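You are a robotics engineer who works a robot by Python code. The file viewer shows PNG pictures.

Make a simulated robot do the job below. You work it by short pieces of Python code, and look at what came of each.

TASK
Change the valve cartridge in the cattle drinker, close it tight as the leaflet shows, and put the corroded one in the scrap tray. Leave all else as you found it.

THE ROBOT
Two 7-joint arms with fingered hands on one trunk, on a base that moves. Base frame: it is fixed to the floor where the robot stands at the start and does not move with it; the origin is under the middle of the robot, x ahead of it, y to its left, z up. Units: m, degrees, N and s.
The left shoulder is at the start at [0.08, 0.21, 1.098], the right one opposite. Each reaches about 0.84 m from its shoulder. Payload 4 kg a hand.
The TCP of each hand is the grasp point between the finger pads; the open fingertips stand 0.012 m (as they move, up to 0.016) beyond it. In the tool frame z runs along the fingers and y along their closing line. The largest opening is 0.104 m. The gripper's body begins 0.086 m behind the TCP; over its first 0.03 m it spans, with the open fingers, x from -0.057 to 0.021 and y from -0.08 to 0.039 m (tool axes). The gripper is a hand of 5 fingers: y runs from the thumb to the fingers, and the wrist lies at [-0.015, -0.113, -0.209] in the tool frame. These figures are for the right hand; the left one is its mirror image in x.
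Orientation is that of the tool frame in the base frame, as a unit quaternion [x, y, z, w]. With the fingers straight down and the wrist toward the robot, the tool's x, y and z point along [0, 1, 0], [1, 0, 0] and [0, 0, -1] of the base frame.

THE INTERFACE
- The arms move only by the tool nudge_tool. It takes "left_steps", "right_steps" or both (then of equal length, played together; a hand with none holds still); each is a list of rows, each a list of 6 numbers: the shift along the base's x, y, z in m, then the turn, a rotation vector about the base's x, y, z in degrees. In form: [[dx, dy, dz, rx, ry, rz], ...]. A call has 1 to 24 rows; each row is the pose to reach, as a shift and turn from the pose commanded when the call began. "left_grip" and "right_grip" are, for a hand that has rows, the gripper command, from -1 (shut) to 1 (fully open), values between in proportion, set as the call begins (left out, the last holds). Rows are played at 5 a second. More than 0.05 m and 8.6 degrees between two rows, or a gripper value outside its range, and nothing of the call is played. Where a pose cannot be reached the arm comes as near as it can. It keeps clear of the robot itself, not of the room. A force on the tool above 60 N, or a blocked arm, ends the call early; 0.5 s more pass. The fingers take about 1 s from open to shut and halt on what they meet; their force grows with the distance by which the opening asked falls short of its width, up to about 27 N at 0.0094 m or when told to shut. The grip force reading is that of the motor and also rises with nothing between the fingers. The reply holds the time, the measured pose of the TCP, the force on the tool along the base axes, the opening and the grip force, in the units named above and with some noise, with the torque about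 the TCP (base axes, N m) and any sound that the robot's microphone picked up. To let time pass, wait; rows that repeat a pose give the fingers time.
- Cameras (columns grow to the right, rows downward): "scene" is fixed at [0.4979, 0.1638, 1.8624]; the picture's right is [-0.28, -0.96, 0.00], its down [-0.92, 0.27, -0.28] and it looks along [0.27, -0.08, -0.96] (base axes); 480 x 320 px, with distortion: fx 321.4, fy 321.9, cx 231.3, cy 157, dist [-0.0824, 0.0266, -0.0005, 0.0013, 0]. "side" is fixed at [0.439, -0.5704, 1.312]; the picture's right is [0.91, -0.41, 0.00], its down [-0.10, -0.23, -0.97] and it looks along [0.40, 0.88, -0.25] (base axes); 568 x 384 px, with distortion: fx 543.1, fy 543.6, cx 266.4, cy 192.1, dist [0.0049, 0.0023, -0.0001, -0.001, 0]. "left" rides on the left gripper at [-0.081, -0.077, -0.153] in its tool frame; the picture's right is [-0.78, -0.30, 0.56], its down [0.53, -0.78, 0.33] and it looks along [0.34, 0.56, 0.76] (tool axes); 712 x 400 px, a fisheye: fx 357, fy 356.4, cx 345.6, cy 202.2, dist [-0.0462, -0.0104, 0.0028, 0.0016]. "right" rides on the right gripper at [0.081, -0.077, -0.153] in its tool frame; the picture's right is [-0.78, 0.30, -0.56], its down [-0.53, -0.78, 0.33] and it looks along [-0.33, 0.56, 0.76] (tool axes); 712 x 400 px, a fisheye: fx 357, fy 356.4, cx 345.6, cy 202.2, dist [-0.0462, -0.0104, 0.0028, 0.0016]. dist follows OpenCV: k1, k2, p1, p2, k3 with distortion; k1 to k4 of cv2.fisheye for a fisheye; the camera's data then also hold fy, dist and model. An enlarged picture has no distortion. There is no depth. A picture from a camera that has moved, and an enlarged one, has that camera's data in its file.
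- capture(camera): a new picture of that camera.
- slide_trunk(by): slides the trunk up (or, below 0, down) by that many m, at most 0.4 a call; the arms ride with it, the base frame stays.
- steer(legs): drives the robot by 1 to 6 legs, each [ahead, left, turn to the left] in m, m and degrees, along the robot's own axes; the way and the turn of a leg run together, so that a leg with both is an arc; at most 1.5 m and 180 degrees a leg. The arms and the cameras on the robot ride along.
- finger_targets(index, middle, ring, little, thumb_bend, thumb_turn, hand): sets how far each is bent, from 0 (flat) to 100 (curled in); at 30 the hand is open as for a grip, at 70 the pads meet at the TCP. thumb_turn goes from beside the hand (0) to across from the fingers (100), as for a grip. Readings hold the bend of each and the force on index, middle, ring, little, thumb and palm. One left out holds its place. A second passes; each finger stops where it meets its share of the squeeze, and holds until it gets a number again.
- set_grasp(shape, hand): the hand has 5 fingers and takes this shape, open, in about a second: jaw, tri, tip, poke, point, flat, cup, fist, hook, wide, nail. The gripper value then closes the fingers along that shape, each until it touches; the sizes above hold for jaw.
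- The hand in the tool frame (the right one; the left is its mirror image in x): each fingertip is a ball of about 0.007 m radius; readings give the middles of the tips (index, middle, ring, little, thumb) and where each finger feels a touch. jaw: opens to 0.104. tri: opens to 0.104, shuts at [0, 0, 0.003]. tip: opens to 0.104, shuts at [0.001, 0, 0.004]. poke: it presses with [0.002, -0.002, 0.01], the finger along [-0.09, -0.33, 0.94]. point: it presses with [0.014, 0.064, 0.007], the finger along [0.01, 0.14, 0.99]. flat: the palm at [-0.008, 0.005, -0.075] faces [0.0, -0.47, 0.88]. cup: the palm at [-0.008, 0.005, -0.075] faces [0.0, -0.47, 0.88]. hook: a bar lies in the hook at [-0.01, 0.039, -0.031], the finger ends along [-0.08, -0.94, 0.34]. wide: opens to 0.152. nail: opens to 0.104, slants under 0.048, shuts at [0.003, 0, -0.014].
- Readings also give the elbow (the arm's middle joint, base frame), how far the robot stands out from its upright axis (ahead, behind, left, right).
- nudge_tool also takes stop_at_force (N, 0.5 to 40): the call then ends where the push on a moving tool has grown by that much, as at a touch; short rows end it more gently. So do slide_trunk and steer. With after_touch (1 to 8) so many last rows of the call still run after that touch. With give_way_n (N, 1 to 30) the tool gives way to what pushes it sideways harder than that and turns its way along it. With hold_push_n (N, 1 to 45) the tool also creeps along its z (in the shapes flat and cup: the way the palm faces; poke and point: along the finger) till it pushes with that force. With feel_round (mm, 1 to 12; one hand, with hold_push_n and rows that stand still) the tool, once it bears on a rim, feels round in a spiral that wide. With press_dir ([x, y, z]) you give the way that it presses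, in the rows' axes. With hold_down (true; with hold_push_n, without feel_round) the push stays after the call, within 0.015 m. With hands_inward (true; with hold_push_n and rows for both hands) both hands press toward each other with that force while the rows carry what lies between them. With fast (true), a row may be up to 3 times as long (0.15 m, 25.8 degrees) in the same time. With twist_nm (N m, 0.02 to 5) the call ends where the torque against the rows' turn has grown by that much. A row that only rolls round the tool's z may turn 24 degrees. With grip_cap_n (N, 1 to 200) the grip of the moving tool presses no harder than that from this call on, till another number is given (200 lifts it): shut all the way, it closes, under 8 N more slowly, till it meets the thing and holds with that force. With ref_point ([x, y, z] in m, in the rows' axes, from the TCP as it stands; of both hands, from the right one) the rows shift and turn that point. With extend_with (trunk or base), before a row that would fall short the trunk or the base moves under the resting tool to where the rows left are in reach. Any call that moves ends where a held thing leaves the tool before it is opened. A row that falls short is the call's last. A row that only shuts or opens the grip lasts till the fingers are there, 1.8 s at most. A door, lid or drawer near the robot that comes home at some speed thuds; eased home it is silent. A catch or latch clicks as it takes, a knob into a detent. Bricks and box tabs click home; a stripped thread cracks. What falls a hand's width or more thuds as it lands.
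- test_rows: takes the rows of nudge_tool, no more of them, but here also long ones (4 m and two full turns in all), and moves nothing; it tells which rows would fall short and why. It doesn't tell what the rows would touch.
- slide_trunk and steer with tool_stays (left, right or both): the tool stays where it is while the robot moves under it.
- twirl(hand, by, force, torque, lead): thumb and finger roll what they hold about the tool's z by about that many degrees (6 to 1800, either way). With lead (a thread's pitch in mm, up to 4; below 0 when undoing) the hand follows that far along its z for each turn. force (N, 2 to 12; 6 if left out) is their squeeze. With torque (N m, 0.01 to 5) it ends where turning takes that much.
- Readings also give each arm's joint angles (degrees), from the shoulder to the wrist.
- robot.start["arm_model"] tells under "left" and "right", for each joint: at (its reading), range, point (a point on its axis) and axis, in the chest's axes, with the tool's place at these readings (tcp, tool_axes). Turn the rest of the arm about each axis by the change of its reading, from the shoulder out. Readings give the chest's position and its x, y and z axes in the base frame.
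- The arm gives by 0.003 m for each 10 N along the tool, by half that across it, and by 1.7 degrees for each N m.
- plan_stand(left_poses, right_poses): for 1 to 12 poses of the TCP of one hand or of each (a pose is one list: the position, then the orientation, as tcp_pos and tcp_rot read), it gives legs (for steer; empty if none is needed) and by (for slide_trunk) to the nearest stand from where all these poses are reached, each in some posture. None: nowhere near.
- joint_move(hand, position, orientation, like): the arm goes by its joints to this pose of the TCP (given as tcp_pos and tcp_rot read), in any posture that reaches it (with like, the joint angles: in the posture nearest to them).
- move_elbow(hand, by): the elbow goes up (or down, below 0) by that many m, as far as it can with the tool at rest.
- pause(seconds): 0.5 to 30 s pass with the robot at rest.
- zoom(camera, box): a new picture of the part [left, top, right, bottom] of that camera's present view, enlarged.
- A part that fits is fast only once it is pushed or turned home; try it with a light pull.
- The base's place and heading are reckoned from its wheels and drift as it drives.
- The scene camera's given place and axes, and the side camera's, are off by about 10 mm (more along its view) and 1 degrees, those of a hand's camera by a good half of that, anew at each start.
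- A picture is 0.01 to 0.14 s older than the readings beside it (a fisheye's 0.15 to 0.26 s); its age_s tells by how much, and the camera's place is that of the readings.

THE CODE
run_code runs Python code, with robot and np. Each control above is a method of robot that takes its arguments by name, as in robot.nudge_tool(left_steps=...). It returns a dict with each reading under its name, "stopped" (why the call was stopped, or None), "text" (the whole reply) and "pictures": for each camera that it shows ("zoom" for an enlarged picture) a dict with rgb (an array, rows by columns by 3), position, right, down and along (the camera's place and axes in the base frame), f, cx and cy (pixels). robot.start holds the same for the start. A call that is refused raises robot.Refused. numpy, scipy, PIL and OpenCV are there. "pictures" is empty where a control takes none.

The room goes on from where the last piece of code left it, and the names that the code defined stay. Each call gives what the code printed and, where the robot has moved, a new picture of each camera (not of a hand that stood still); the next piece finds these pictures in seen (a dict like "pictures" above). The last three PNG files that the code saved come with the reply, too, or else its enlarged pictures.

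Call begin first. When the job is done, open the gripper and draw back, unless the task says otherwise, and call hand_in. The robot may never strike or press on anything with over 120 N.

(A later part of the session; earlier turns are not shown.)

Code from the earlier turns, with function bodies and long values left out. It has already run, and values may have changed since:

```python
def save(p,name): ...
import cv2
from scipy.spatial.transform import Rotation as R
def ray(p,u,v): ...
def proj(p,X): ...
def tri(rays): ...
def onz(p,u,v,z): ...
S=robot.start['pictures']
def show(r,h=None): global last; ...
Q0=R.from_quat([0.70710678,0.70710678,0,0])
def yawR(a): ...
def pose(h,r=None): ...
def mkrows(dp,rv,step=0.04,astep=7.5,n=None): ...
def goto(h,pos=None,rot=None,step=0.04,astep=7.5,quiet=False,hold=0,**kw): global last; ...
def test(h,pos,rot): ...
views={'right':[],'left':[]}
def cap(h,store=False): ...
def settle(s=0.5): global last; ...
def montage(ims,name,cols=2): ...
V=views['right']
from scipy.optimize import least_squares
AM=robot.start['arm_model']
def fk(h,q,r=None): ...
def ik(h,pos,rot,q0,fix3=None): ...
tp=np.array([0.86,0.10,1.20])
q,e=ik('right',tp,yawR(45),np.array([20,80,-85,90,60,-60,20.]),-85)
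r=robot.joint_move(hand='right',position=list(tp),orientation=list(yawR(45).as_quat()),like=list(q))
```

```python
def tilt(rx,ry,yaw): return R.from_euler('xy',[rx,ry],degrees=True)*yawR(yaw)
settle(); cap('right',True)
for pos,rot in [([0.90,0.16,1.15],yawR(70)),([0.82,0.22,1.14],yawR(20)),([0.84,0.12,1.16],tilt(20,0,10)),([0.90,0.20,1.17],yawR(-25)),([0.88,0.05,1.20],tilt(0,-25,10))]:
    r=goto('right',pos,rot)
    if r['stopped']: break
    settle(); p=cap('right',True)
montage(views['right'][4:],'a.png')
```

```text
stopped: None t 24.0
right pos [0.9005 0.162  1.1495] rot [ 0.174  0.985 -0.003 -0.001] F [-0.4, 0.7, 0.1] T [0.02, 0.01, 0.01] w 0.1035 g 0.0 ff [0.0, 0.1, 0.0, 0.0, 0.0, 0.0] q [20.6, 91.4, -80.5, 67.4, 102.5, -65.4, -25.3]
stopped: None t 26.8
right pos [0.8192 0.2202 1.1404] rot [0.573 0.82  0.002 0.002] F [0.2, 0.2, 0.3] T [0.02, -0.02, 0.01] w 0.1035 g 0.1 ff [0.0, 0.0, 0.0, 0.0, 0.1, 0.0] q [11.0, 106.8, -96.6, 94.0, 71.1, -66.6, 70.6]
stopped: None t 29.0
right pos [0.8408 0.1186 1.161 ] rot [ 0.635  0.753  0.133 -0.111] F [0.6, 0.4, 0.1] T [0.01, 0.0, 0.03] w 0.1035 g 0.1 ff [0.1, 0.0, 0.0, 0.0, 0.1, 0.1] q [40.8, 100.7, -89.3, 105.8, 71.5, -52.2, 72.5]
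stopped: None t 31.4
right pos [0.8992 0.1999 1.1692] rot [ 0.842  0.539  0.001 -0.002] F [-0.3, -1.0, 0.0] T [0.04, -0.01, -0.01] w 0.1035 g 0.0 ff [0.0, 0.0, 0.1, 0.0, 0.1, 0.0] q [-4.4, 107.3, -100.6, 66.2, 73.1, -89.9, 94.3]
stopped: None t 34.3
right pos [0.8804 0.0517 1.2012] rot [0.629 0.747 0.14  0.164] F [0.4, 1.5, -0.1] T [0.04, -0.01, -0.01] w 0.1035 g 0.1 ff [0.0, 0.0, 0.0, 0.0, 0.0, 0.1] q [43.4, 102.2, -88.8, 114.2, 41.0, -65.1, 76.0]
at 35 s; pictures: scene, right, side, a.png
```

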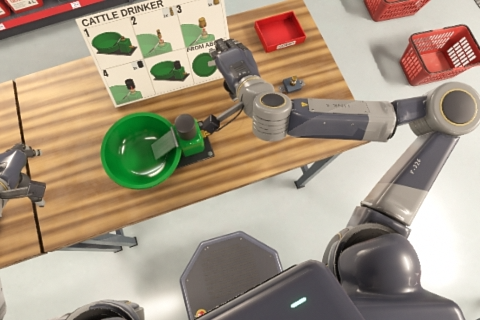

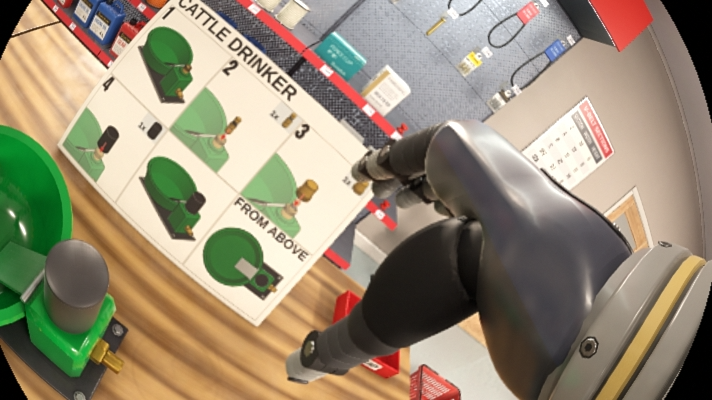

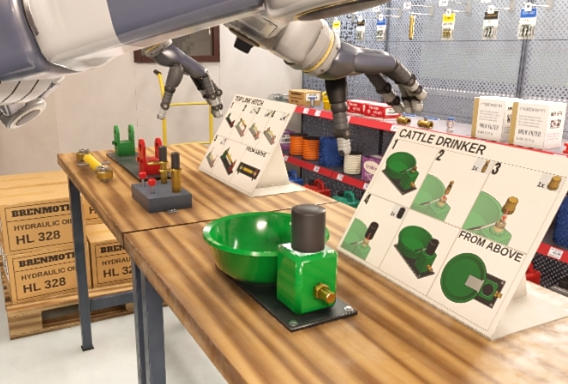

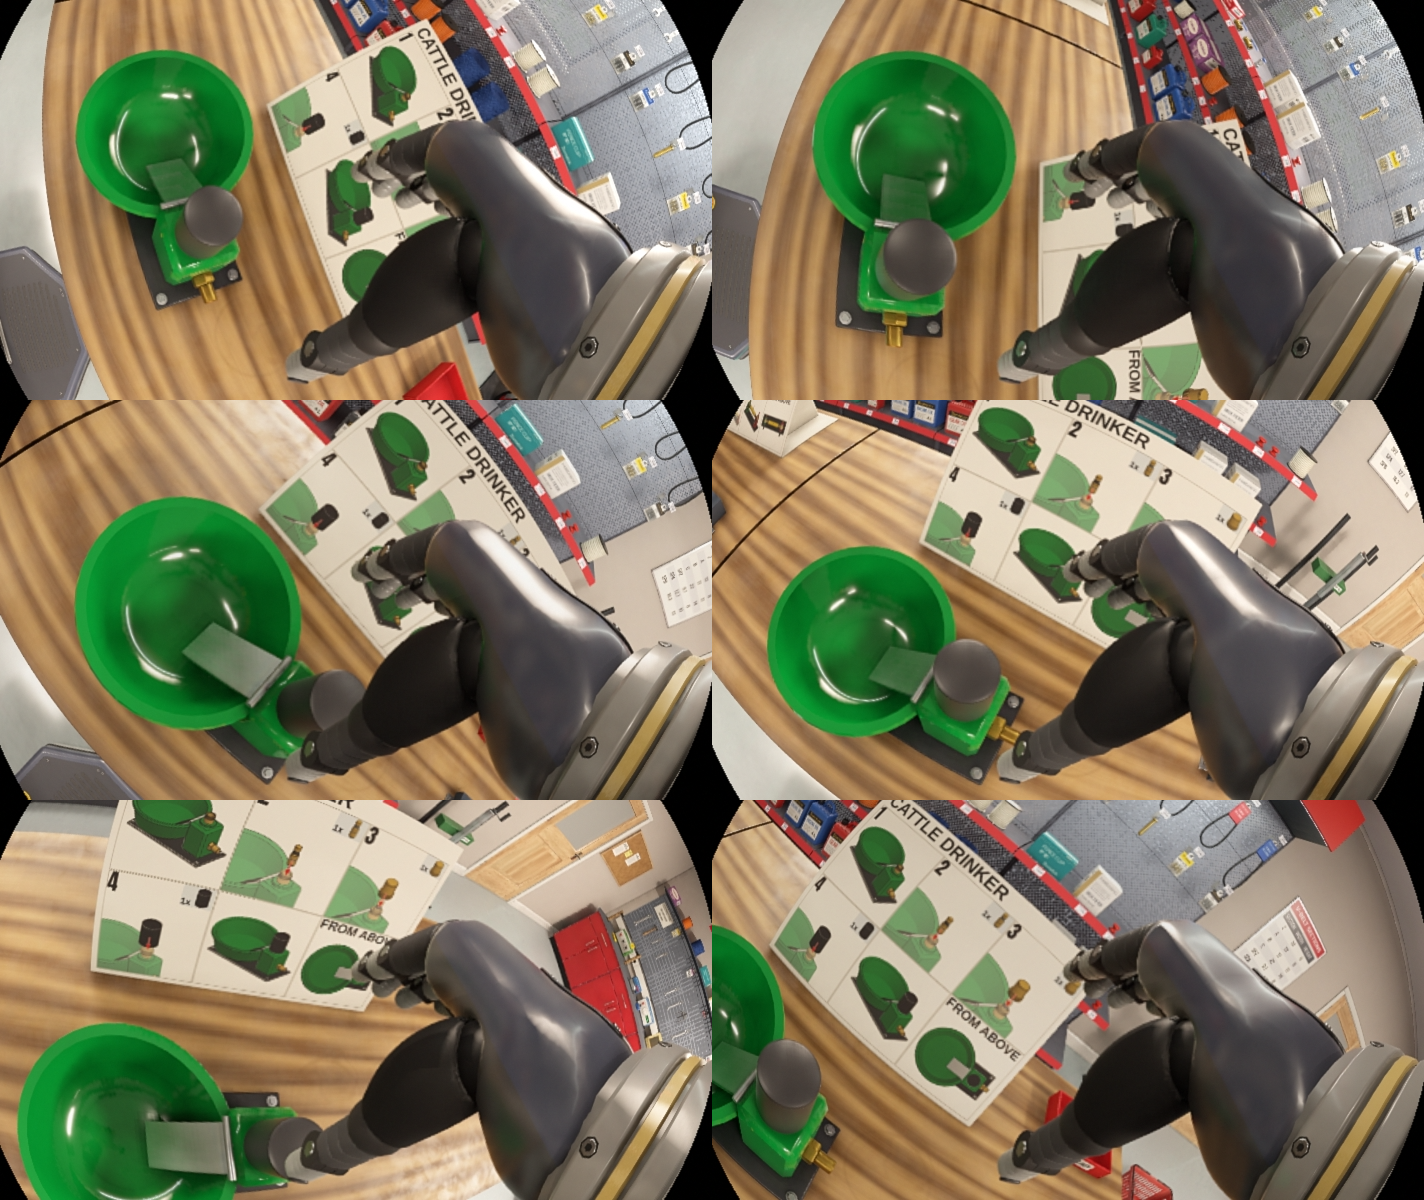

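```python
for n,b in zip('abc',[[170,55,300,185],[235,115,375,255],[55,70,215,230]]):
    r=robot.zoom(camera='right',box=b); save(r['pictures']['zoom'],n+'.png')
def handmask(h):
    m=np.full((400,712),255,np.uint8)
    poly=np.array([(345,165),(400,125),(470,110),(540,150),(640,230),(712,230),(712,400),(480,400),(470,330),(400,370),(290,395),(275,360),(350,295),(380,240),(420,215),(360,205)])
    if h=='left': poly=np.c_[692-poly[:,0],poly[:,1]+6]; poly[poly[:,0]<0,0]=0
    cv2.fillPoly(m,[poly.astype(np.int32)],0)
    yy,xx=np.mgrid[:400,:712]; m[(xx-346)**2+(yy-202)**2>350**2]=0
    return m
sift=cv2.SIFT_create(nfeatures=3000,contrastThreshold=0.02)
def feats(p,mask=None,s=2):
    g=cv2.cvtColor(np.asarray(p['rgb']).astype(np.uint8),cv2.COLOR_RGB2GRAY)
    g=cv2.resize(g,None,fx=s,fy=s,interpolation=cv2.INTER_CUBIC)
    if mask is not None: mask=cv2.resize(mask,None,fx=s,fy=s,interpolation=cv2.INTER_NEAREST)
    k,d=sift.detectAndCompute(g,mask)
    uv=(np.array([x.pt for x in k])-0.25+0.5)/s-0.5
    loc=[]
    B=np.array([p['right'],p['down'],p['along']])
    dirs=np.array([B@ray(p,*x)[1] for x in uv])
    return uv,d,dirs
def camR(p): return R.from_matrix(np.array([p['right'],p['down'],p['along']]).T).as_matrix()
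def pairs(Vs,F,thr=0.03):
    out=[]; bf=cv2.BFMatcher()
    for i in range(len(Vs)):
        for j in range(i+1,len(Vs)):
            ms=[m for m,n in bf.knnMatch(F[i][1],F[j][1],k=2) if m.distance<0.72*n.distance]
            if not ms: continue
            a=F[i][2][[m.queryIdx for m in ms]]; b=F[j][2][[m.trainIdx for m in ms]]
            e=epi(camR(Vs[i]),Vs[i]['position'],camR(Vs[j]),Vs[j]['position'],a,b)
            ok=np.abs(e)<thr
            if ok.sum()>3: out.append((i,j,a[ok],b[ok]))
    return out
def epi(Ri,pi,Rj,pj,a,b):
    A=a@Ri.T;B=b@Rj.T;t=np.array(pj)-np.array(pi);t=t/np.linalg.norm(t)
    na=np.cross(t,A);nb=np.cross(t,B)
    return np.einsum('ij,ij->i',na,B)/np.sqrt((na**2).sum(1)+(nb**2).sum(1))
V=views['right']; F=[feats(p,handmask('right')) for p in V]
PP=pairs(V,F,0.05); print([(i,j,len(a)) for i,j,a,b in PP])
def fitcam(V,PP):
    n=len(V)
    def cams(x):
        out=[]
        for k,p in enumerate(V):
            Rc=camR(p); e=x[6+6*k:12+6*k]
            out.append((R.from_rotvec(e[:3]).as_matrix()@Rc@R.from_rotvec(x[:3]).as_matrix(),p['position']+Rc@x[3:6]+e[3:]))
        return out
    def f(x):
        C=cams(x)
        res=np.concatenate([epi(*C[i],*C[j],a,b) for i,j,a,b in PP])/0.002
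        res=np.sign(res)*np.sqrt(np.log1p(res**2))*0.5
        e=x[6:].reshape(n,6)
        return np.r_[res,(e[:,:3]/0.002).ravel(),(e[:,3:]/0.0005).ravel(),x[:3]/0.015,x[3:6]/0.008]
    s=least_squares(f,np.zeros(6+6*n),x_scale=1e-3)
    C=cams(s.x); res=np.concatenate([epi(*C[i],*C[j],a,b) for i,j,a,b in PP])
    cov=np.linalg.inv(s.jac.T@s.jac)
    print('rot deg',np.degrees(s.x[:3]),'pos',s.x[3:6],'sd',np.sqrt(np.diag(cov))[:6],'med px',np.median(np.abs(res))*357)
    print(s.x[6:].reshape(n,6))
    return s.x
xr=fitcam(V,PP)
```

```text
[(0, 1, 263), (0, 2, 143), (0, 3, 52), (0, 4, 89), (0, 5, 55), (0, 6, 123), (0, 7, 198), (0, 8, 172), (0, 9, 335), (1, 2, 140), (1, 3, 17), (1, 4, 72), (1, 5, 34), (1, 6, 198), (1, 7, 240), (1, 8, 189), (1, 9, 171), (2, 3, 15), (2, 4, 186), (2, 5, 29), (2, 6, 278), (2, 7, 201), (2, 8, 58), (2, 9, 217), (3, 4, 70), (3, 5, 281), (3, 6, 17), (3, 7, 58), (3, 8, 28), (3, 9, 48), (4, 5, 97), (4, 6, 131), (4, 7, 118), (4, 8, 30), (4, 9, 156), (5, 6, 26), (5, 7, 76), (5, 8, 27), (5, 9, 38), (6, 7, 196), (6, 8, 45), (6, 9, 194), (7, 8, 78), (7, 9, 199), (8, 9, 119)]
rot deg [-0.4613 -0.1194 -0.343 ] pos [0.0026 0.0052 0.0037] sd [0.002  0.0016 0.0021 0.0008 0.0008 0.0011] med px 0.15458371874538177
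[[-0.0013  0.0001 -0.0005 -0.0001 -0.0002  0.0003]
 [ 0.0014  0.001   0.0001 -0.0002 -0.0002 -0.0003]
 [ 0.0005  0.0002  0.001   0.0002  0.0001  0.0001]
 [-0.0003  0.0003 -0.0003 -0.0004 -0.0001  0.0002]
 [ 0.001   0.001  -0.0003 -0.      0.0003 -0.0003]
 [-0.     -0.0011  0.0007  0.     -0.0002  0.0001]
 [-0.0015 -0.0007  0.0005  0.0003 -0.0003  0.0004]
 [ 0.0001 -0.0002 -0.0016  0.0005  0.0001 -0.0002]
 [ 0.0014  0.0002 -0.0001 -0.0002  0.0006 -0.0003]
 [-0.0007 -0.0007  0.0001 -0.     -0.0002 -0.    ]]
at 35 s; pictures: a.png, b.png, c.png
```

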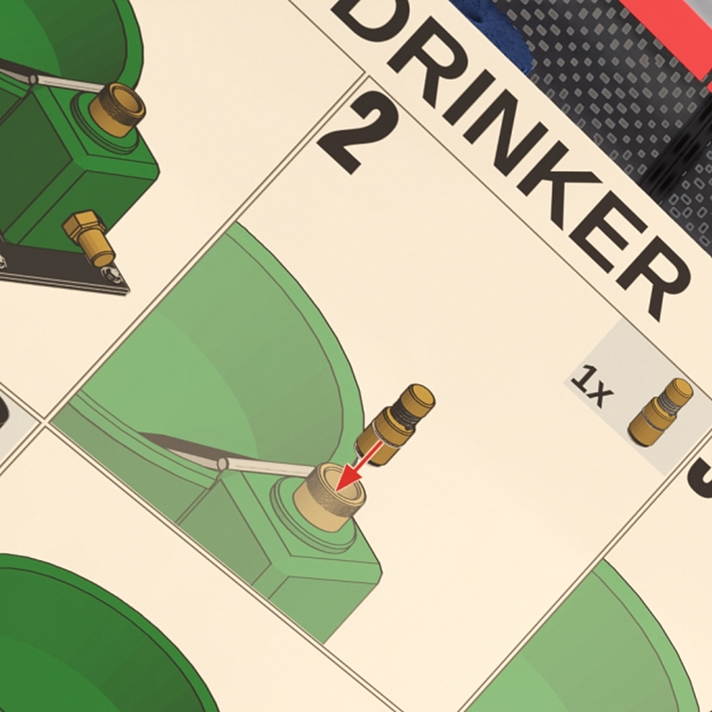

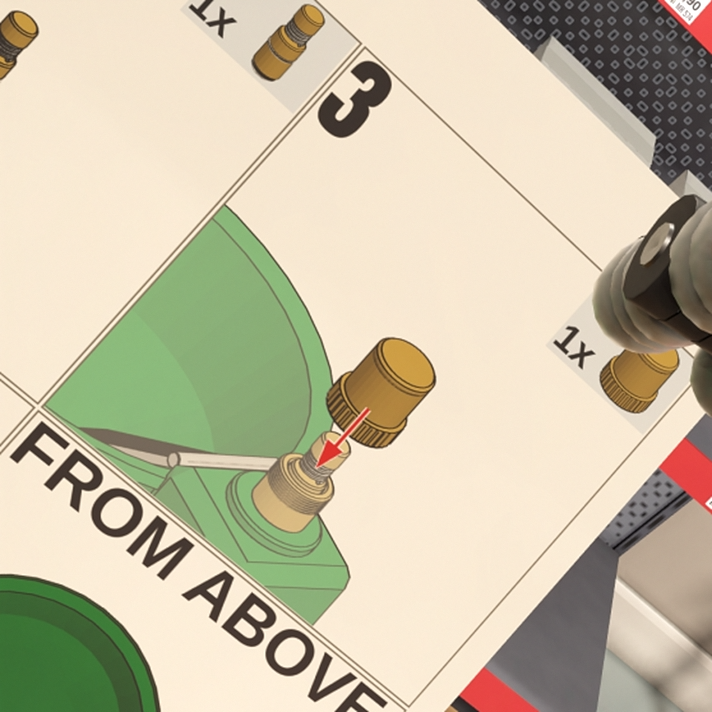

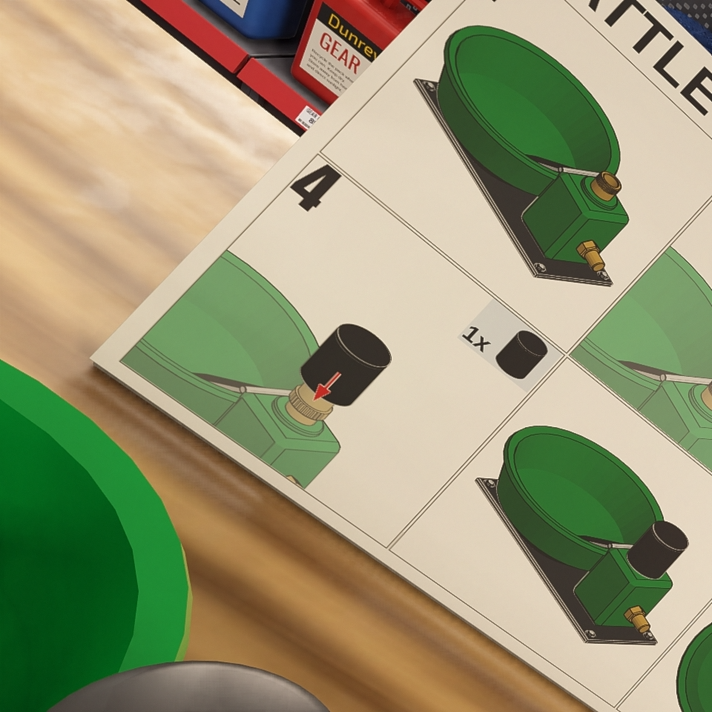

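```python
CAL={}
Rct=(V[0]['tcp'][1].inv()*R.from_matrix(camR(V[0])))
CAL['right']=(Rct.apply(xr[:3]),Rct.apply(xr[3:6]))  # tool frame
def fix(p,cam,rot=None):
    p=dict(p)
    if cam not in CAL: return p
    w,t=CAL[cam]
    if cam in('left','right'):
        rt=rot or (p['tcp'][1] if 'tcp' in p else pose(cam)[1]); w=rt.apply(w); t=rt.apply(t)
    Rw=R.from_rotvec(w)
    for k in['right','down','along']: p[k]=Rw.apply(np.array(p[k],float))
    p['position']=np.array(p['position'])+t
    return p
VC=[fix(p,'right') for p in V]
print('cover',tri([ray(VC[0],91,250),ray(VC[1],973-712,281),ray(VC[2],307,566-400),ray(VC[3],968-712,625-400),ray(VC[4],214,213),ray(VC[5],922-712,255),ray(VC[7],968-712,667-400),ray(VC[9],76.5,268)]))
print('bolt',tri([ray(VC[0],113,314),ray(VC[1],947-712,353.5),ray(VC[2],228,678-400),ray(VC[3],880.5-712,688-400),ray(VC[4],161,299),ray(VC[5],846-712,318),ray(VC[6],267,773-400)]))
# tracks -> 3D points
def cloud(VC,F):
    bf=cv2.BFMatcher(); par={}
    def find(a):
        while par.setdefault(a,a)!=a: a=par[a]
        return a
    for i in range(len(VC)):
        for j in range(i+1,len(VC)):
            ms=[m for m,n in bf.knnMatch(F[i][1],F[j][1],k=2) if m.distance<0.72*n.distance]
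            if not ms: continue
            e=epi(camR(VC[i]),VC[i]['position'],camR(VC[j]),VC[j]['position'],F[i][2][[m.queryIdx for m in ms]],F[j][2][[m.trainIdx for m in ms]])
            for m,ee in zip(ms,e):
                if abs(ee)<0.004: par[find((i,m.queryIdx))]=find((j,m.trainIdx))
    T={}
    for a in list(par): T.setdefault(find(a),[]).append(a)
    out=[]
    for t in T.values():
        if len(t)<3 or len({i for i,k in t})<len(t): continue
        rs=[(VC[i]['position'],camR(VC[i])@F[i][2][k]) for i,k in t]
        X,e=tri(rs)
        ang=max(np.linalg.norm(np.cross(a[1],b[1])) for a in rs for b in rs)
        if max(e)<0.002 and ang>0.2 and X[0]<1.4: out.append((X,[F[i][1][k] for i,k in t]))
    return out
CL=cloud(VC,F); print(len(CL))
CX=np.array([X for X,ds in CL for d in ds]); CD=np.array([d for X,ds in CL for d in ds])
def register(ps,name):
    data=[]
    for p in ps:
        uv,d,dirs=feats(p,None,2)
        for m in cv2.BFMatcher().match(d,CD):
            if m.distance<260:
                X=CX[m.trainIdx]; v=X-p['position']; v/=np.linalg.norm(v); w=camR(p)@dirs[m.queryIdx]
                if np.linalg.norm(v-w)<0.05: data.append((X,w))
    X=np.array([a for a,b in data]);W=np.array([b for a,b in data]);o=np.array(ps[0]['position'])
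    def res(x):
        v=X-o-x[3:]; v/=np.linalg.norm(v,axis=1)[:,None]
        return v-R.from_rotvec(x[:3]).apply(W)
    x=np.zeros(6)
    for sc in[0.01,0.003,0.0012]:
        x=least_squares(lambda x:np.r_[res(x).ravel(),x[:3]*sc/0.05,x[3:]*sc/0.03],x,loss='cauchy',f_scale=sc,x_scale=1e-3).x
    e=np.linalg.norm(res(x),axis=1); print(name,len(data),(e<0.003).sum(),np.degrees(x[:3]),x[3:],np.median(e))
    return x[:3],x[3:]
zs=[robot.zoom(camera='side',box=[330,115,568,345])['pictures']['zoom'],S['side']]
CAL['side']=register(zs,'side')
CAL['scene']=register([S['scene']],'scene')
print(CX.min(0),CX.max(0))
print(proj(fix(S['side'],'side'),[0.85,0.18,1.05]))
```

```text
cover (array([0.8486, 0.1719, 1.0524]), [0.0028, 0.0004, 0.0029, 0.0007, 0.0011, 0.0011, 0.0013, 0.0025])
bolt (array([0.7977, 0.1197, 0.8869]), [0.0011, 0.0004, 0.0011, 0.0014, 0.0008, 0.0012, 0.0015])
353
side 309 258 [-0.7184  0.     -0.7966] [-0.0057  0.0191  0.002 ] 0.0009539258573968484
scene 208 173 [-1.1637  0.1028  0.2662] [-0.0065 -0.0069 -0.0002] 0.0007841688073770495
[ 0.7284 -0.1532  0.8654] [1.2258 0.6544 1.1415]
[308.2778 212.5085]
at 35 s; pictures: 064_zoom.png
```

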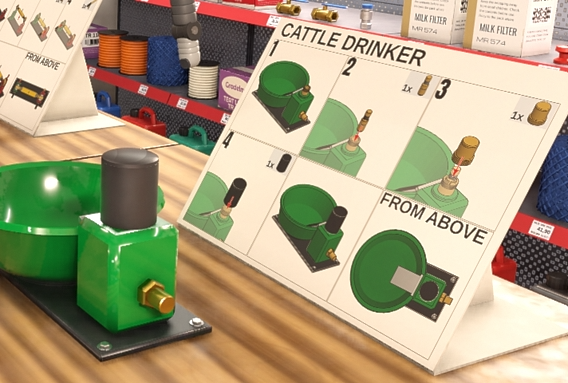

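```python
SIZE={'right':(712,400),'left':(712,400),'side':(568,384),'scene':(480,320)}
def full(cam):
    return fix(cap(cam),cam)
def zoomat(cam,X,half=50):
    p=full(cam); u,v=proj(p,X); W,H=SIZE[cam]
    hx=half; hy=half if cam in('left','right') else half*H/W
    u=np.clip(u,hx,W-hx); v=np.clip(v,hy,H-hy)
    z=robot.zoom(camera=cam,box=[int(u-hx),int(v-hy),int(u+hx),int(v+hy)])['pictures']['zoom']
    return fix(z,cam)
def circ(c,r,n=72,ax=None):
    t=np.linspace(0,2*np.pi,n); P=np.c_[np.cos(t),np.sin(t),0*t]*r
    if ax is not None: P=R.align_vectors([ax],[[0,0,1]])[0].apply(P)
    return P+np.array(c)
def overlay(p,circles=(),pts=(),col=(255,0,255)):
    im=np.ascontiguousarray(np.asarray(p['rgb']).astype(np.uint8)).copy()
    for cc in circles:
        for X in circ(*cc[:2],ax=cc[2] if len(cc)>2 else None):
            u,v=proj(p,X)
            if abs(u)<5000 and abs(v)<5000: cv2.circle(im,(int(round(u)),int(round(v))),1,col,-1)
    for X in pts:
        u,v=proj(p,X)
        if abs(u)<5000 and abs(v)<5000: cv2.drawMarker(im,(int(round(u)),int(round(v))),(0,255,255),cv2.MARKER_CROSS,12,1)
    return im
goto('right',[0.845,0.15,1.11],yawR(20)); settle()
AX=np.array([0.8486,0.1719])
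zs=zoomat('side',[*AX,1.02],70); zr=zoomat('right',[*AX,1.03],80); zl=zoomat('scene',[*AX,1.02],45)
cs=[([*AX,1.052],0.027),([*AX,0.987],0.027)]
montage([overlay(z,cs) for z in(zr,zs)],'a.png')
```

```text
stopped: None t 36.1
right pos [0.8442 0.1495 1.1108] rot [ 0.573  0.82  -0.003  0.002] F [0.5, 1.6, -0.8] T [-0.01, 0.04, 0.0] w 0.1035 g 0.0 ff [0.1, 0.1, 0.1, 0.0, 0.0, 0.1] q [24.0, 96.3, -93.0, 97.8, 63.6, -66.0, 61.3]
at 37 s; pictures: scene, right, side, a.png
```

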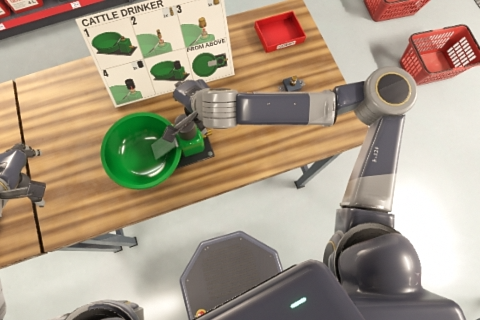

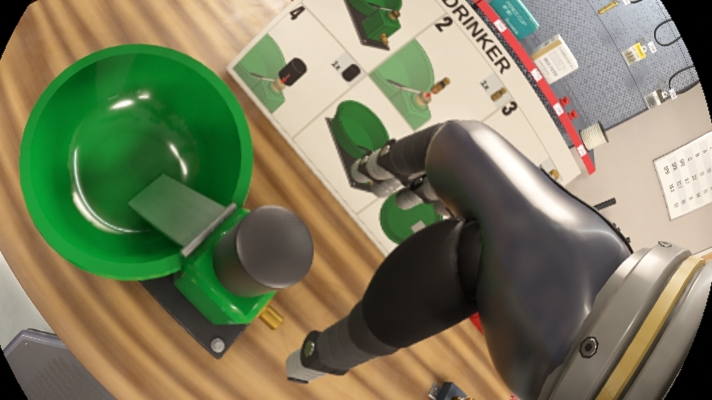

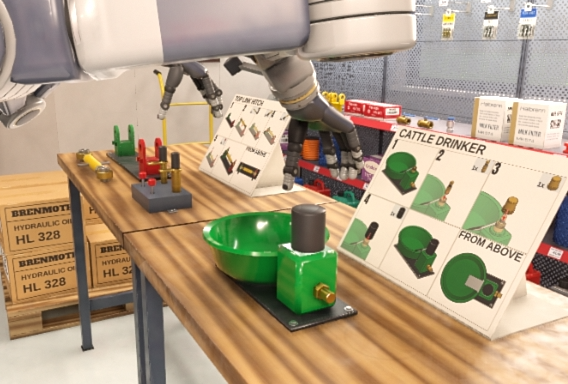

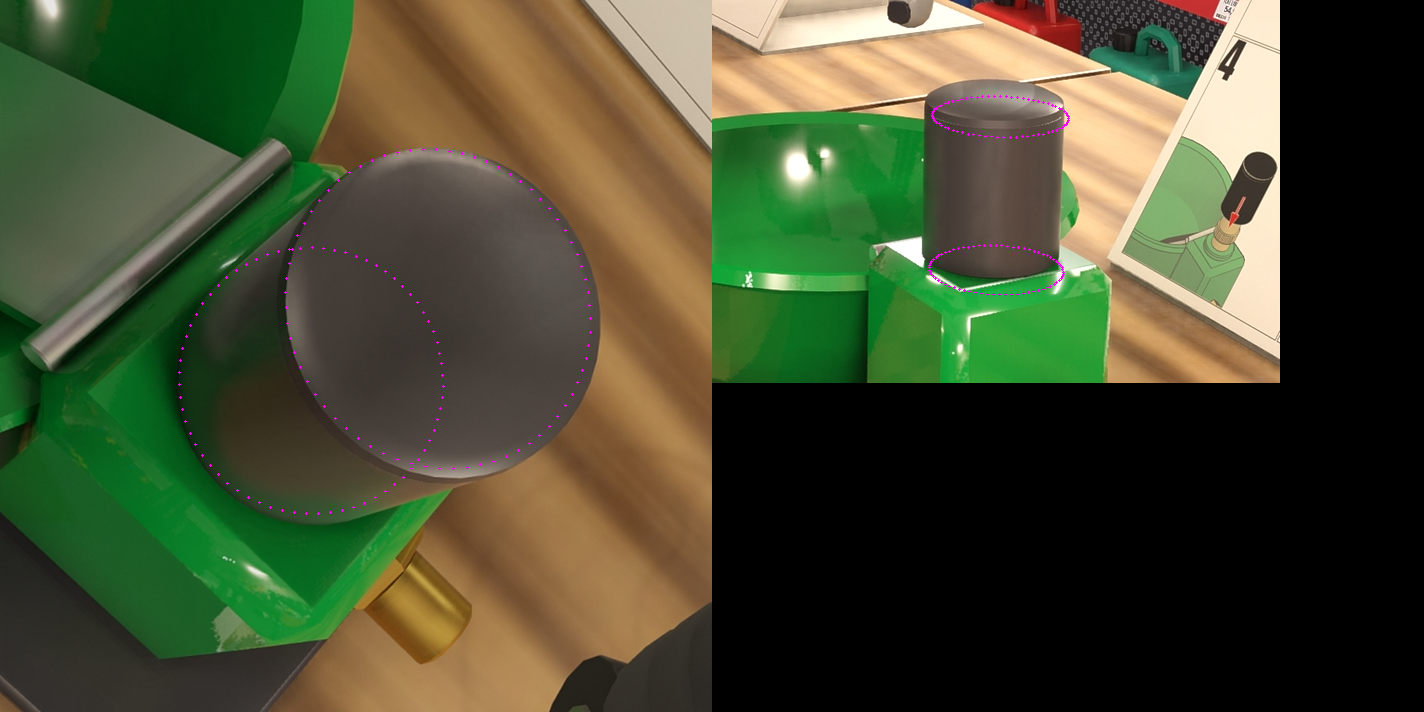

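```python
print(tri([ray(zr,440,316),ray(zs,282,103)]))
b1=tri([ray(VC[0],113,314),ray(VC[1],947-712,353.5),ray(VC[2],228,678-400),ray(VC[3],880.5-712,688-400),ray(VC[4],161,299),ray(VC[5],846-712,318),ray(VC[6],267,773-400)])
b2=tri([ray(VC[0],136,257),ray(VC[2],296,637-400),ray(VC[3],961-712,704-400),ray(VC[4],234,274),ray(VC[5],934-712,329),ray(VC[7],1015-712,702-400),ray(VC[9],118,330)])
print(b1,b2)
z2=zoomat('side',[0.85,0.13,0.93],70)
ims=[overlay(z2,pts=[b1[0],b2[0]])]
cs=[([*AX,1.052],0.027),([*AX,1.057],0.0275)]
for k in [2,3,7,9,1]:
    im=cv2.resize(np.asarray(VC[k]['rgb']),None,fx=4,fy=4,interpolation=cv2.INTER_CUBIC)
    p=dict(VC[k]); p['rgb']=im; p['f']*=4;p['fy']*=4;p['cx']=p['cx']*4+1.5;p['cy']=p['cy']*4+1.5
    u,v=proj(p,[*AX,1.05]).astype(int)
    o=overlay(p,cs[:1]); p['rgb']=o; o=overlay(p,cs[1:],col=(0,255,255))
    ims.append(o[max(0,v-190):v+190,max(0,u-250):u+250])
montage(ims,'a.png',3)
```

```text
(array([0.8444, 0.1714, 1.0575]), [0.001, 0.001])
(array([0.7977, 0.1197, 0.8869]), [0.0011, 0.0004, 0.0011, 0.0014, 0.0008, 0.0012, 0.0015]) (array([0.9015, 0.1259, 0.8953]), [0.0031, 0.0014, 0.0017, 0.0024, 0.0012, 0.0015, 0.0012])
at 37 s; pictures: a.png
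```

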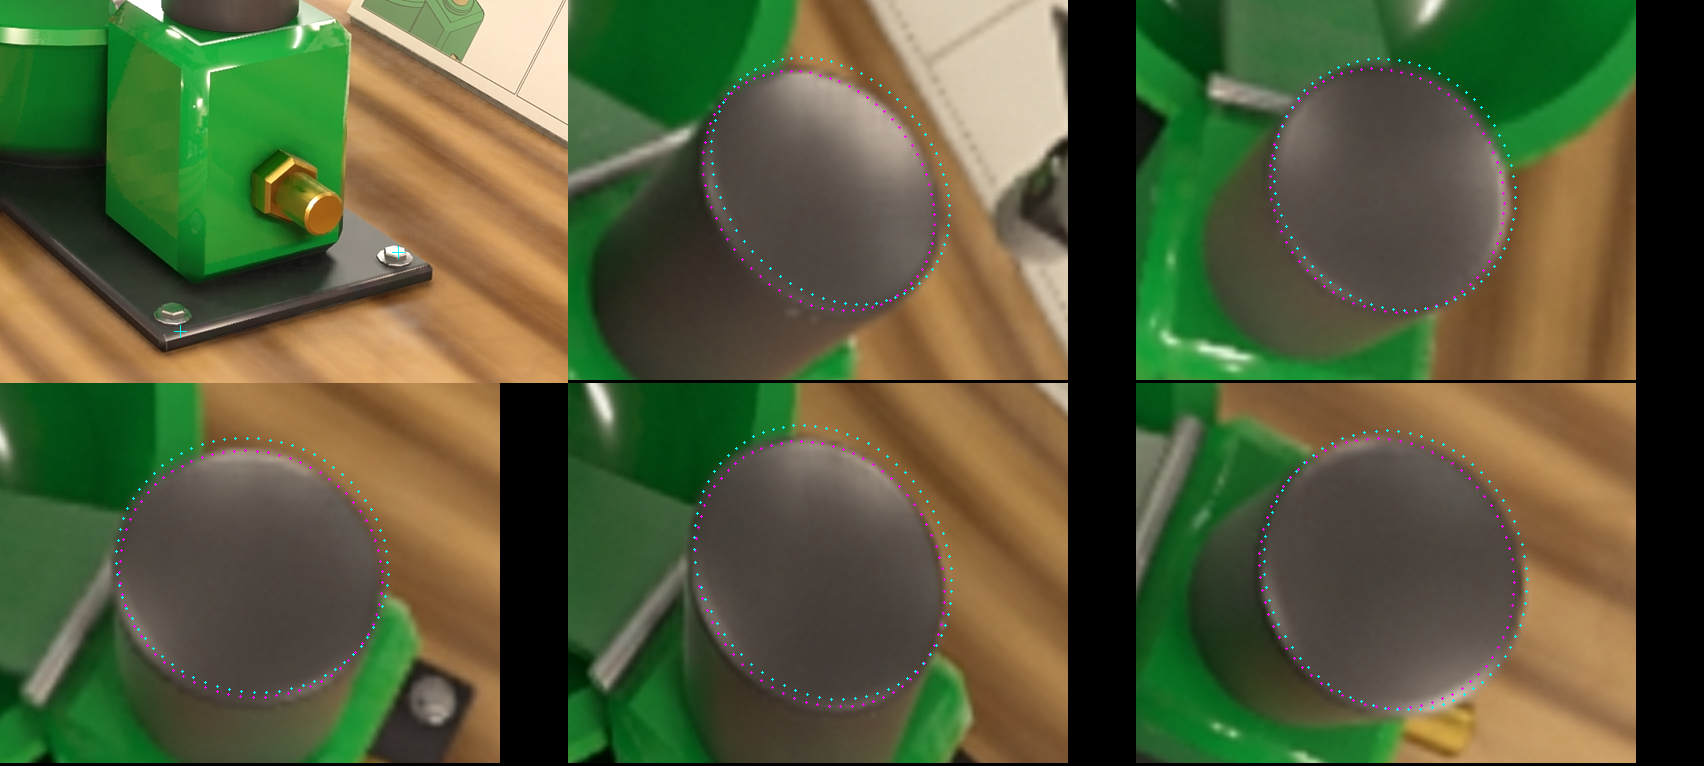

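```python
AX=np.array([0.848,0.171]); YAW=20
r=robot.set_grasp(shape='tri',hand='right'); show(r,'right'); print(r['right_fingertips'],r['right_bend'])
def tcpfor(X,off,yaw=None): # tool-frame offset of the thing's axis
    return np.array(X)-yawR(YAW if yaw is None else yaw).apply(off)
goto('right',tcpfor([*AX,1.09],[-0.001,0,0]),yawR(YAW))
goto('right',tcpfor([*AX,1.030],[-0.001,0,0]),yawR(YAW),step=0.01,stop_at_force=4)
settle()
zs=zoomat('side',[*AX,1.03],70); zr=zoomat('right',[*AX,1.03],130)
montage([zr,zs],'a.png')
```

```text
stopped: None t 37.5
right pos [0.8452 0.1483 1.1106] rot [0.573 0.82  0.    0.   ] F [0.3, 0.1, 0.5] T [-0.02, -0.01, -0.01] w 0.1023 g 0.0 ff [0.0, 0.0, 0.0, 0.0, 0.0, 0.0] q [24.4, 96.1, -92.8, 98.0, 63.5, -65.7, 61.3]
[[0.0082, 0.0586, 0.0037], [-0.0084, 0.059, 0.0036], [-0.0243, -0.0077, -0.0494], [-0.0371, -0.0093, -0.056], [-0.0001, -0.0591, 0.0023]] [31.0, 30.0, 92.0, 92.0, 30.0, 97.0]
stopped: None t 38.3
right pos [0.8459 0.1729 1.0911] rot [0.573 0.82  0.    0.001] F [0.5, -0.5, 0.4] T [0.01, -0.02, -0.01] w 0.1023 g 0.0 ff [0.1, 0.0, 0.0, 0.0, 0.0, 0.0] q [19.5, 93.9, -95.6, 95.1, 60.1, -64.8, 64.4]
stopped: None t 41.4
right pos [0.8461 0.1716 1.0283] rot [0.573 0.82  0.    0.   ] F [0.0, -0.5, -0.7] T [0.01, -0.04, -0.02] w 0.1023 g 0.0 ff [0.0, 0.0, 0.0, 0.0, 0.0, 0.1] q [18.8, 86.5, -101.8, 93.3, 50.8, -60.1, 68.0]
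at 42 s; pictures: scene, right, side, a.png
```

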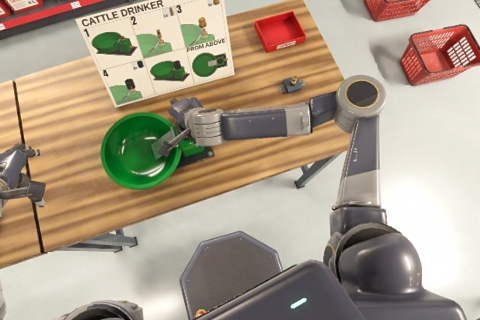

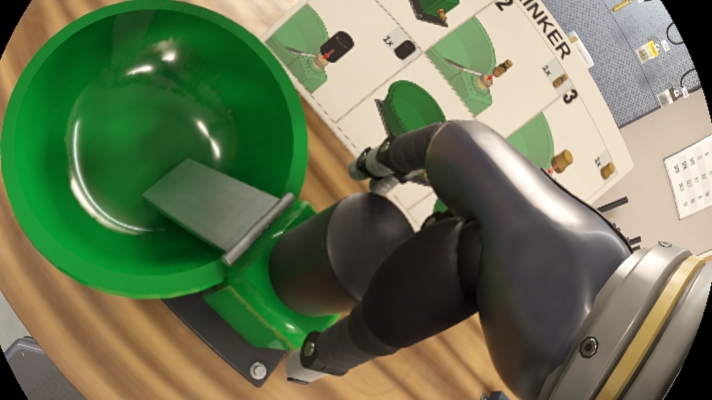

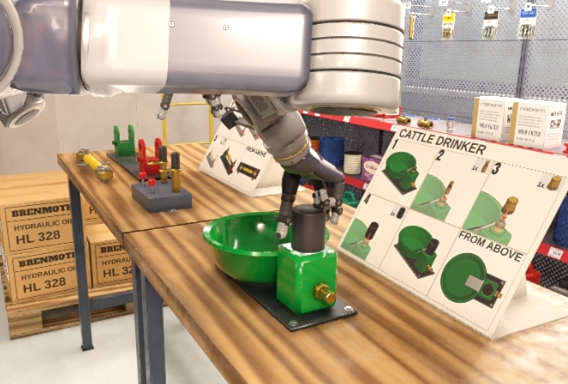

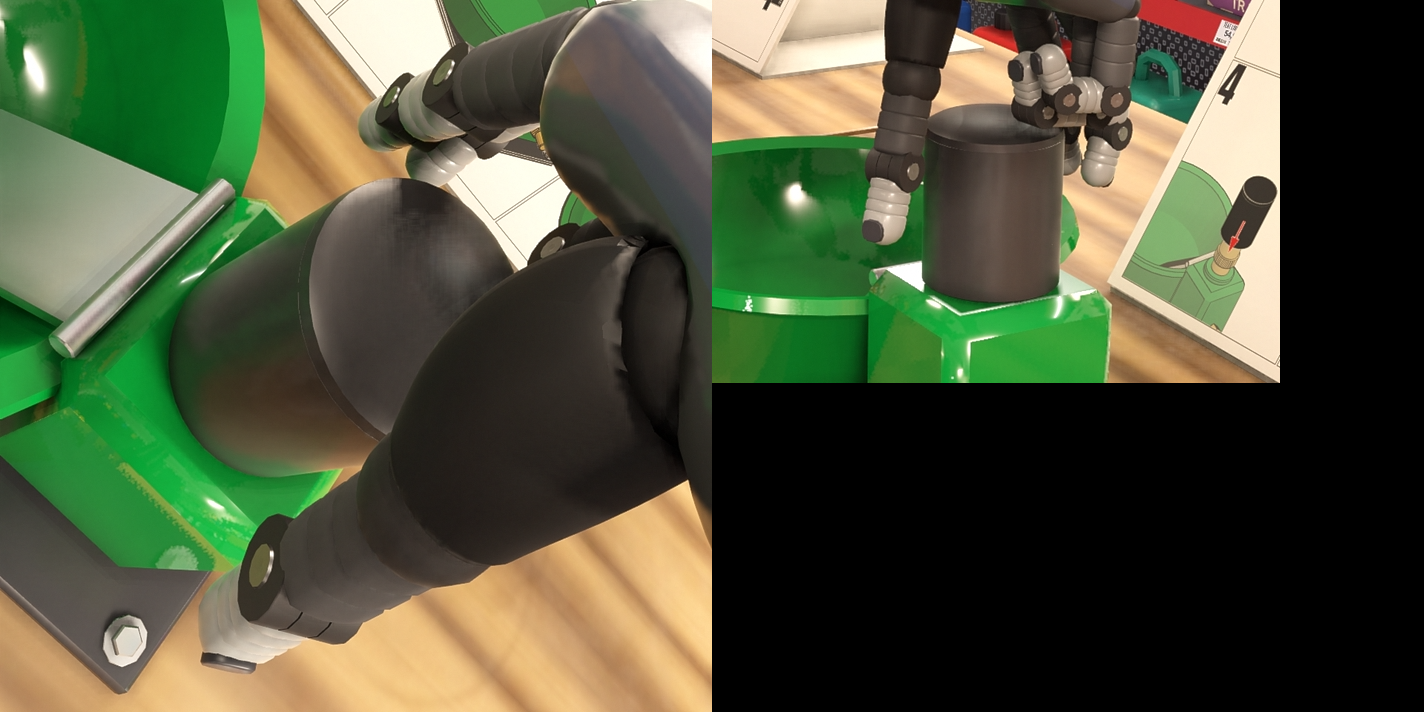

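```python
def mpose(h='right',n=4):
    ps=[];qs=[];fs=[];ts=[]
    for i in range(n):
        r=settle(); ps.append(r[h+'_tcp_pos']); qs.append(r[h+'_tcp_rot']); fs.append(r[h+'_mean force']); ts.append(r[h+'_ft_torque'])
    last[h+'_tcp_pos']=np.mean(ps,0); last[h+'_tcp_rot']=R.from_quat(qs).mean().as_quat()
    print('mean',last[h+'_tcp_pos'],'sd',np.std(ps,0),'rot err',(R.from_quat(last[h+'_tcp_rot'])*Q0.inv()).as_rotvec(degrees=True).round(2),'F',np.mean(fs,0).round(2),'T',np.mean(ts,0).round(3))
    return pose(h)
def nud(rows,h='right',quiet=False,**kw):
    global last
    rows=[list(map(float,list(x)+[0]*(6-len(x)))) for x in rows]
    last=robot.nudge_tool(**{h+'_steps':rows},**kw)
    if not quiet or last['stopped']: show(last,h)
    return last
def extra(r=None,h='right'):
    r=r or last
    for l in r['text'].split('\n'):
        if l.startswith('left_' if h=='right' else 'right_') or l.startswith(('chest','stands','robot x','trunk',h+'_joint',h+'_elbow',h+'_tcp',h+'_ft',h+'_shape','t:')): continue
        print('  ',l)
mpose(); goto('right',[*AX,1.029],yawR(YAW)); mpose()
nud([[0,0,0]]*4,right_grip=-1,grip_cap_n=12); extra(); mpose()
```

```text
mean [0.8462 0.1719 1.0285] sd [0. 0. 0.] rot err [ 0.    0.   20.11] F [-0.06  0.07 -0.16] T [-0.008  0.002 -0.02 ]
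stopped: None t 44.4
right pos [0.8484 0.1719 1.0299] rot [0.577 0.817 0.    0.   ] F [0.3, 0.0, -0.4] T [0.0, 0.0, -0.03] w 0.1023 g 0.1 ff [0.0, 0.0, 0.1, 0.0, 0.0, 0.0] q [18.8, 86.6, -101.6, 93.0, 50.9, -60.4, 68.1]
mean [0.8484 0.1719 1.0299] sd [0. 0. 0.] rot err [-0.08  0.08 19.54] F [-0.04  0.01 -0.  ] T [ 0.005  0.002 -0.01 ]
stopped: None t 49.4
right pos [0.8484 0.1721 1.0297] rot [0.577 0.817 0.    0.   ] F [-1.3, -0.2, 0.0] T [0.02, 0.0, -0.02] w 0.049 g 12.2 ff [5.9, 5.1, 0.0, 0.0, 12.0, 0.0] q [18.8, 86.5, -101.7, 93.0, 51.0, -60.4, 68.1]
   right_mean force: [-0.03, -0.01, 0.06]
   right_gripper_width: 0.049
   right_grasp_force: 12.2
   right_bend: [52.0, 51.0, 100.0, 100.0, 50.0, 100.0]
   right_finger forces: [5.9, 5.1, 0.0, 0.0, 12.0, 0.0]
   right_fingertips: [[0.0089, 0.0307, 0.0042], [-0.0095, 0.0319, 0.0044], [-0.0248, -0.0066, -0.0618], [-0.0363, -0.0068, -0.0669], [-0.0004, -0.0332, 0.0033]]
   right_touch: [[0.0075, 0.0263, 0.0041], [-0.008, 0.0264, 0.0041], -, -, [-0.0011, -0.0275, 0.003]]
   right joints allow a turn about the tool's z of: [140.0, -150.0]
   stops so far: 1
mean [0.8485 0.1721 1.0297] sd [0. 0. 0.] rot err [ 0.    0.   19.54] F [-1.26  0.22 -0.15] T [0.002 0.002 0.005]
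at 51 s; pictures: scene, right, side
```

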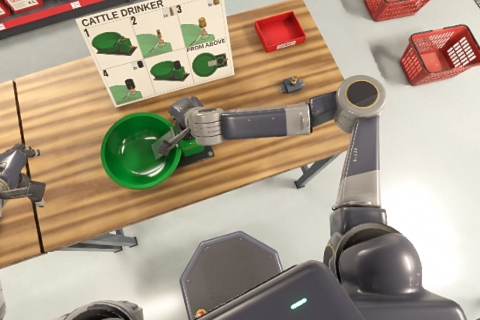

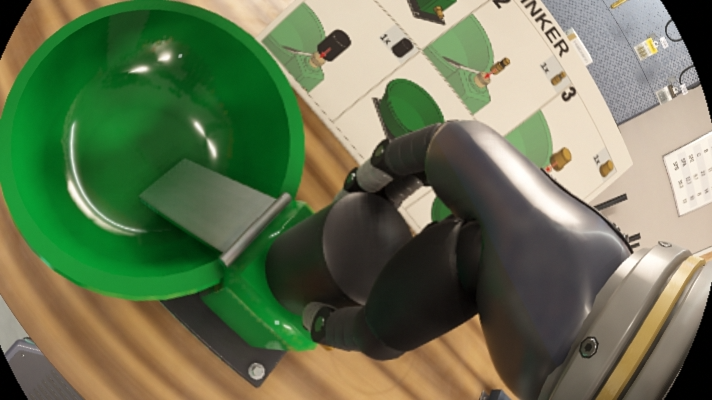

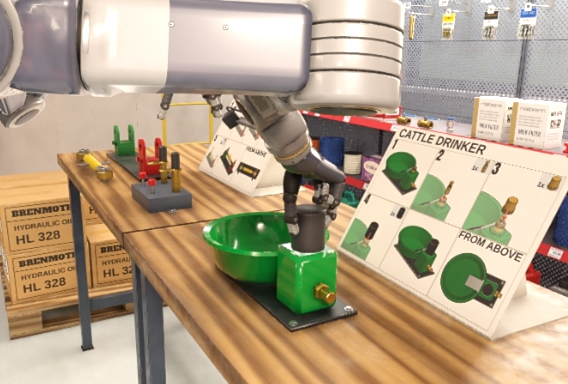

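```python
COVER_GRASP=pose('right')
nud([[0,0,0.003*i] for i in range(1,6)]+[[0,0,0.015]]*2,stop_at_force=15); extra()
zs=zoomat('side',[*AX,1.02],70); save(zs,'a.png')
```

```text
stopped: None t 52.9
right pos [0.8499 0.1704 1.0441] rot [0.577 0.817 0.    0.001] F [-0.7, 0.7, -0.3] T [0.06, 0.02, 0.03] w 0.0472 g 11.9 ff [4.3, 6.4, 0.0, 0.0, 10.6, 0.1] q [19.1, 87.9, -100.0, 93.4, 52.9, -61.6, 66.9]
   right_mean force: [-0.5, 0.32, 0.01]
   right_gripper_width: 0.0472
   right_grasp_force: 11.9
   right_bend: [53.0, 51.0, 100.0, 100.0, 52.0, 100.0]
   right_finger forces: [4.3, 6.4, 0.0, 0.0, 10.6, 0.1]
   right_fingertips: [[0.0097, 0.0286, 0.0041], [-0.0096, 0.0312, 0.0035], [-0.0251, -0.0048, -0.0655], [-0.0365, -0.006, -0.0698], [-0.0003, -0.0319, 0.0036]]
   right_touch: [[0.0055, 0.0247, 0.0039], [-0.0097, 0.0265, 0.0039], -, -, [-0.0002, -0.0271, 0.0034]]
   right joints allow a turn about the tool's z of: [140.0, -150.0]
   heard: pop
   stops so far: 1
at 53 s; pictures: scene, right, side, a.png
```

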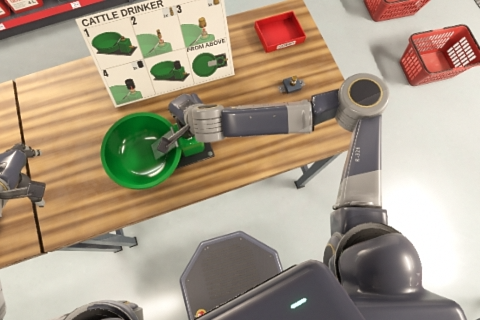

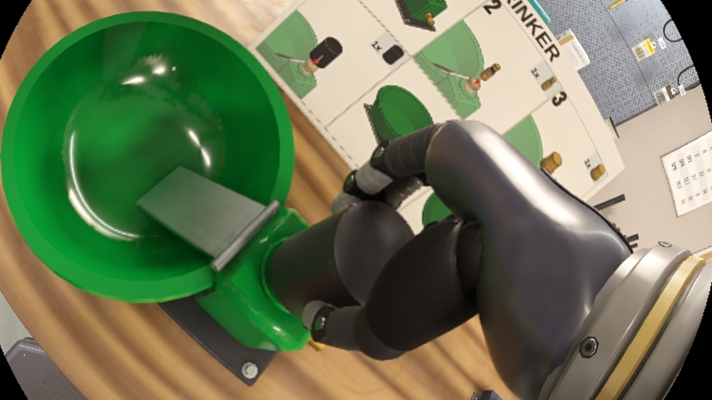

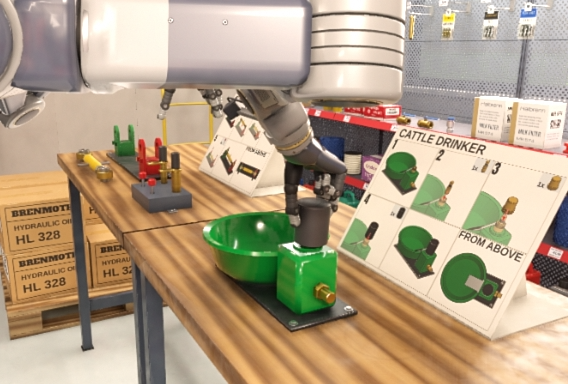

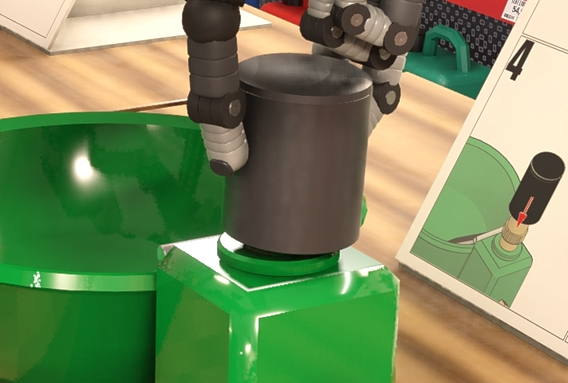

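```python
nud([[0,0.001,0.008*i] for i in range(1,10)]+[[0,0.001,0.072]]*2,stop_at_force=8); extra()
zs=zoomat('side',[*AX,1.06],90); save(zs,'a.png')
```

```text
stopped: None t 56.4
right pos [0.848  0.1726 1.1164] rot [0.577 0.817 0.    0.001] F [0.5, -0.4, -0.1] T [0.0, 0.0, -0.01] w 0.0477 g 12.1 ff [4.3, 6.8, 0.0, 0.1, 10.7, 0.0] q [19.6, 96.9, -92.4, 94.6, 64.2, -67.3, 62.6]
   right_mean force: [-0.07, 0.15, -0.43]
   right_gripper_width: 0.0477
   right_grasp_force: 12.1
   right_bend: [53.0, 51.0, 100.0, 100.0, 51.0, 100.0]
   right_finger forces: [4.3, 6.8, 0.0, 0.1, 10.7, 0.0]
   right_fingertips: [[0.0097, 0.0286, 0.0041], [-0.0096, 0.0312, 0.0035], [-0.0249, -0.0049, -0.0655], [-0.0366, -0.006, -0.0715], [-0.0003, -0.0319, 0.0036]]
   right_touch: [[0.0058, 0.0254, 0.0043], [-0.0089, 0.0288, 0.004], -, -, [-0.0008, -0.0271, 0.0031]]
   right joints allow a turn about the tool's z of: [130.0, -140.0]
   stops so far: 1
at 56 s; pictures: scene, right, side, a.png
```

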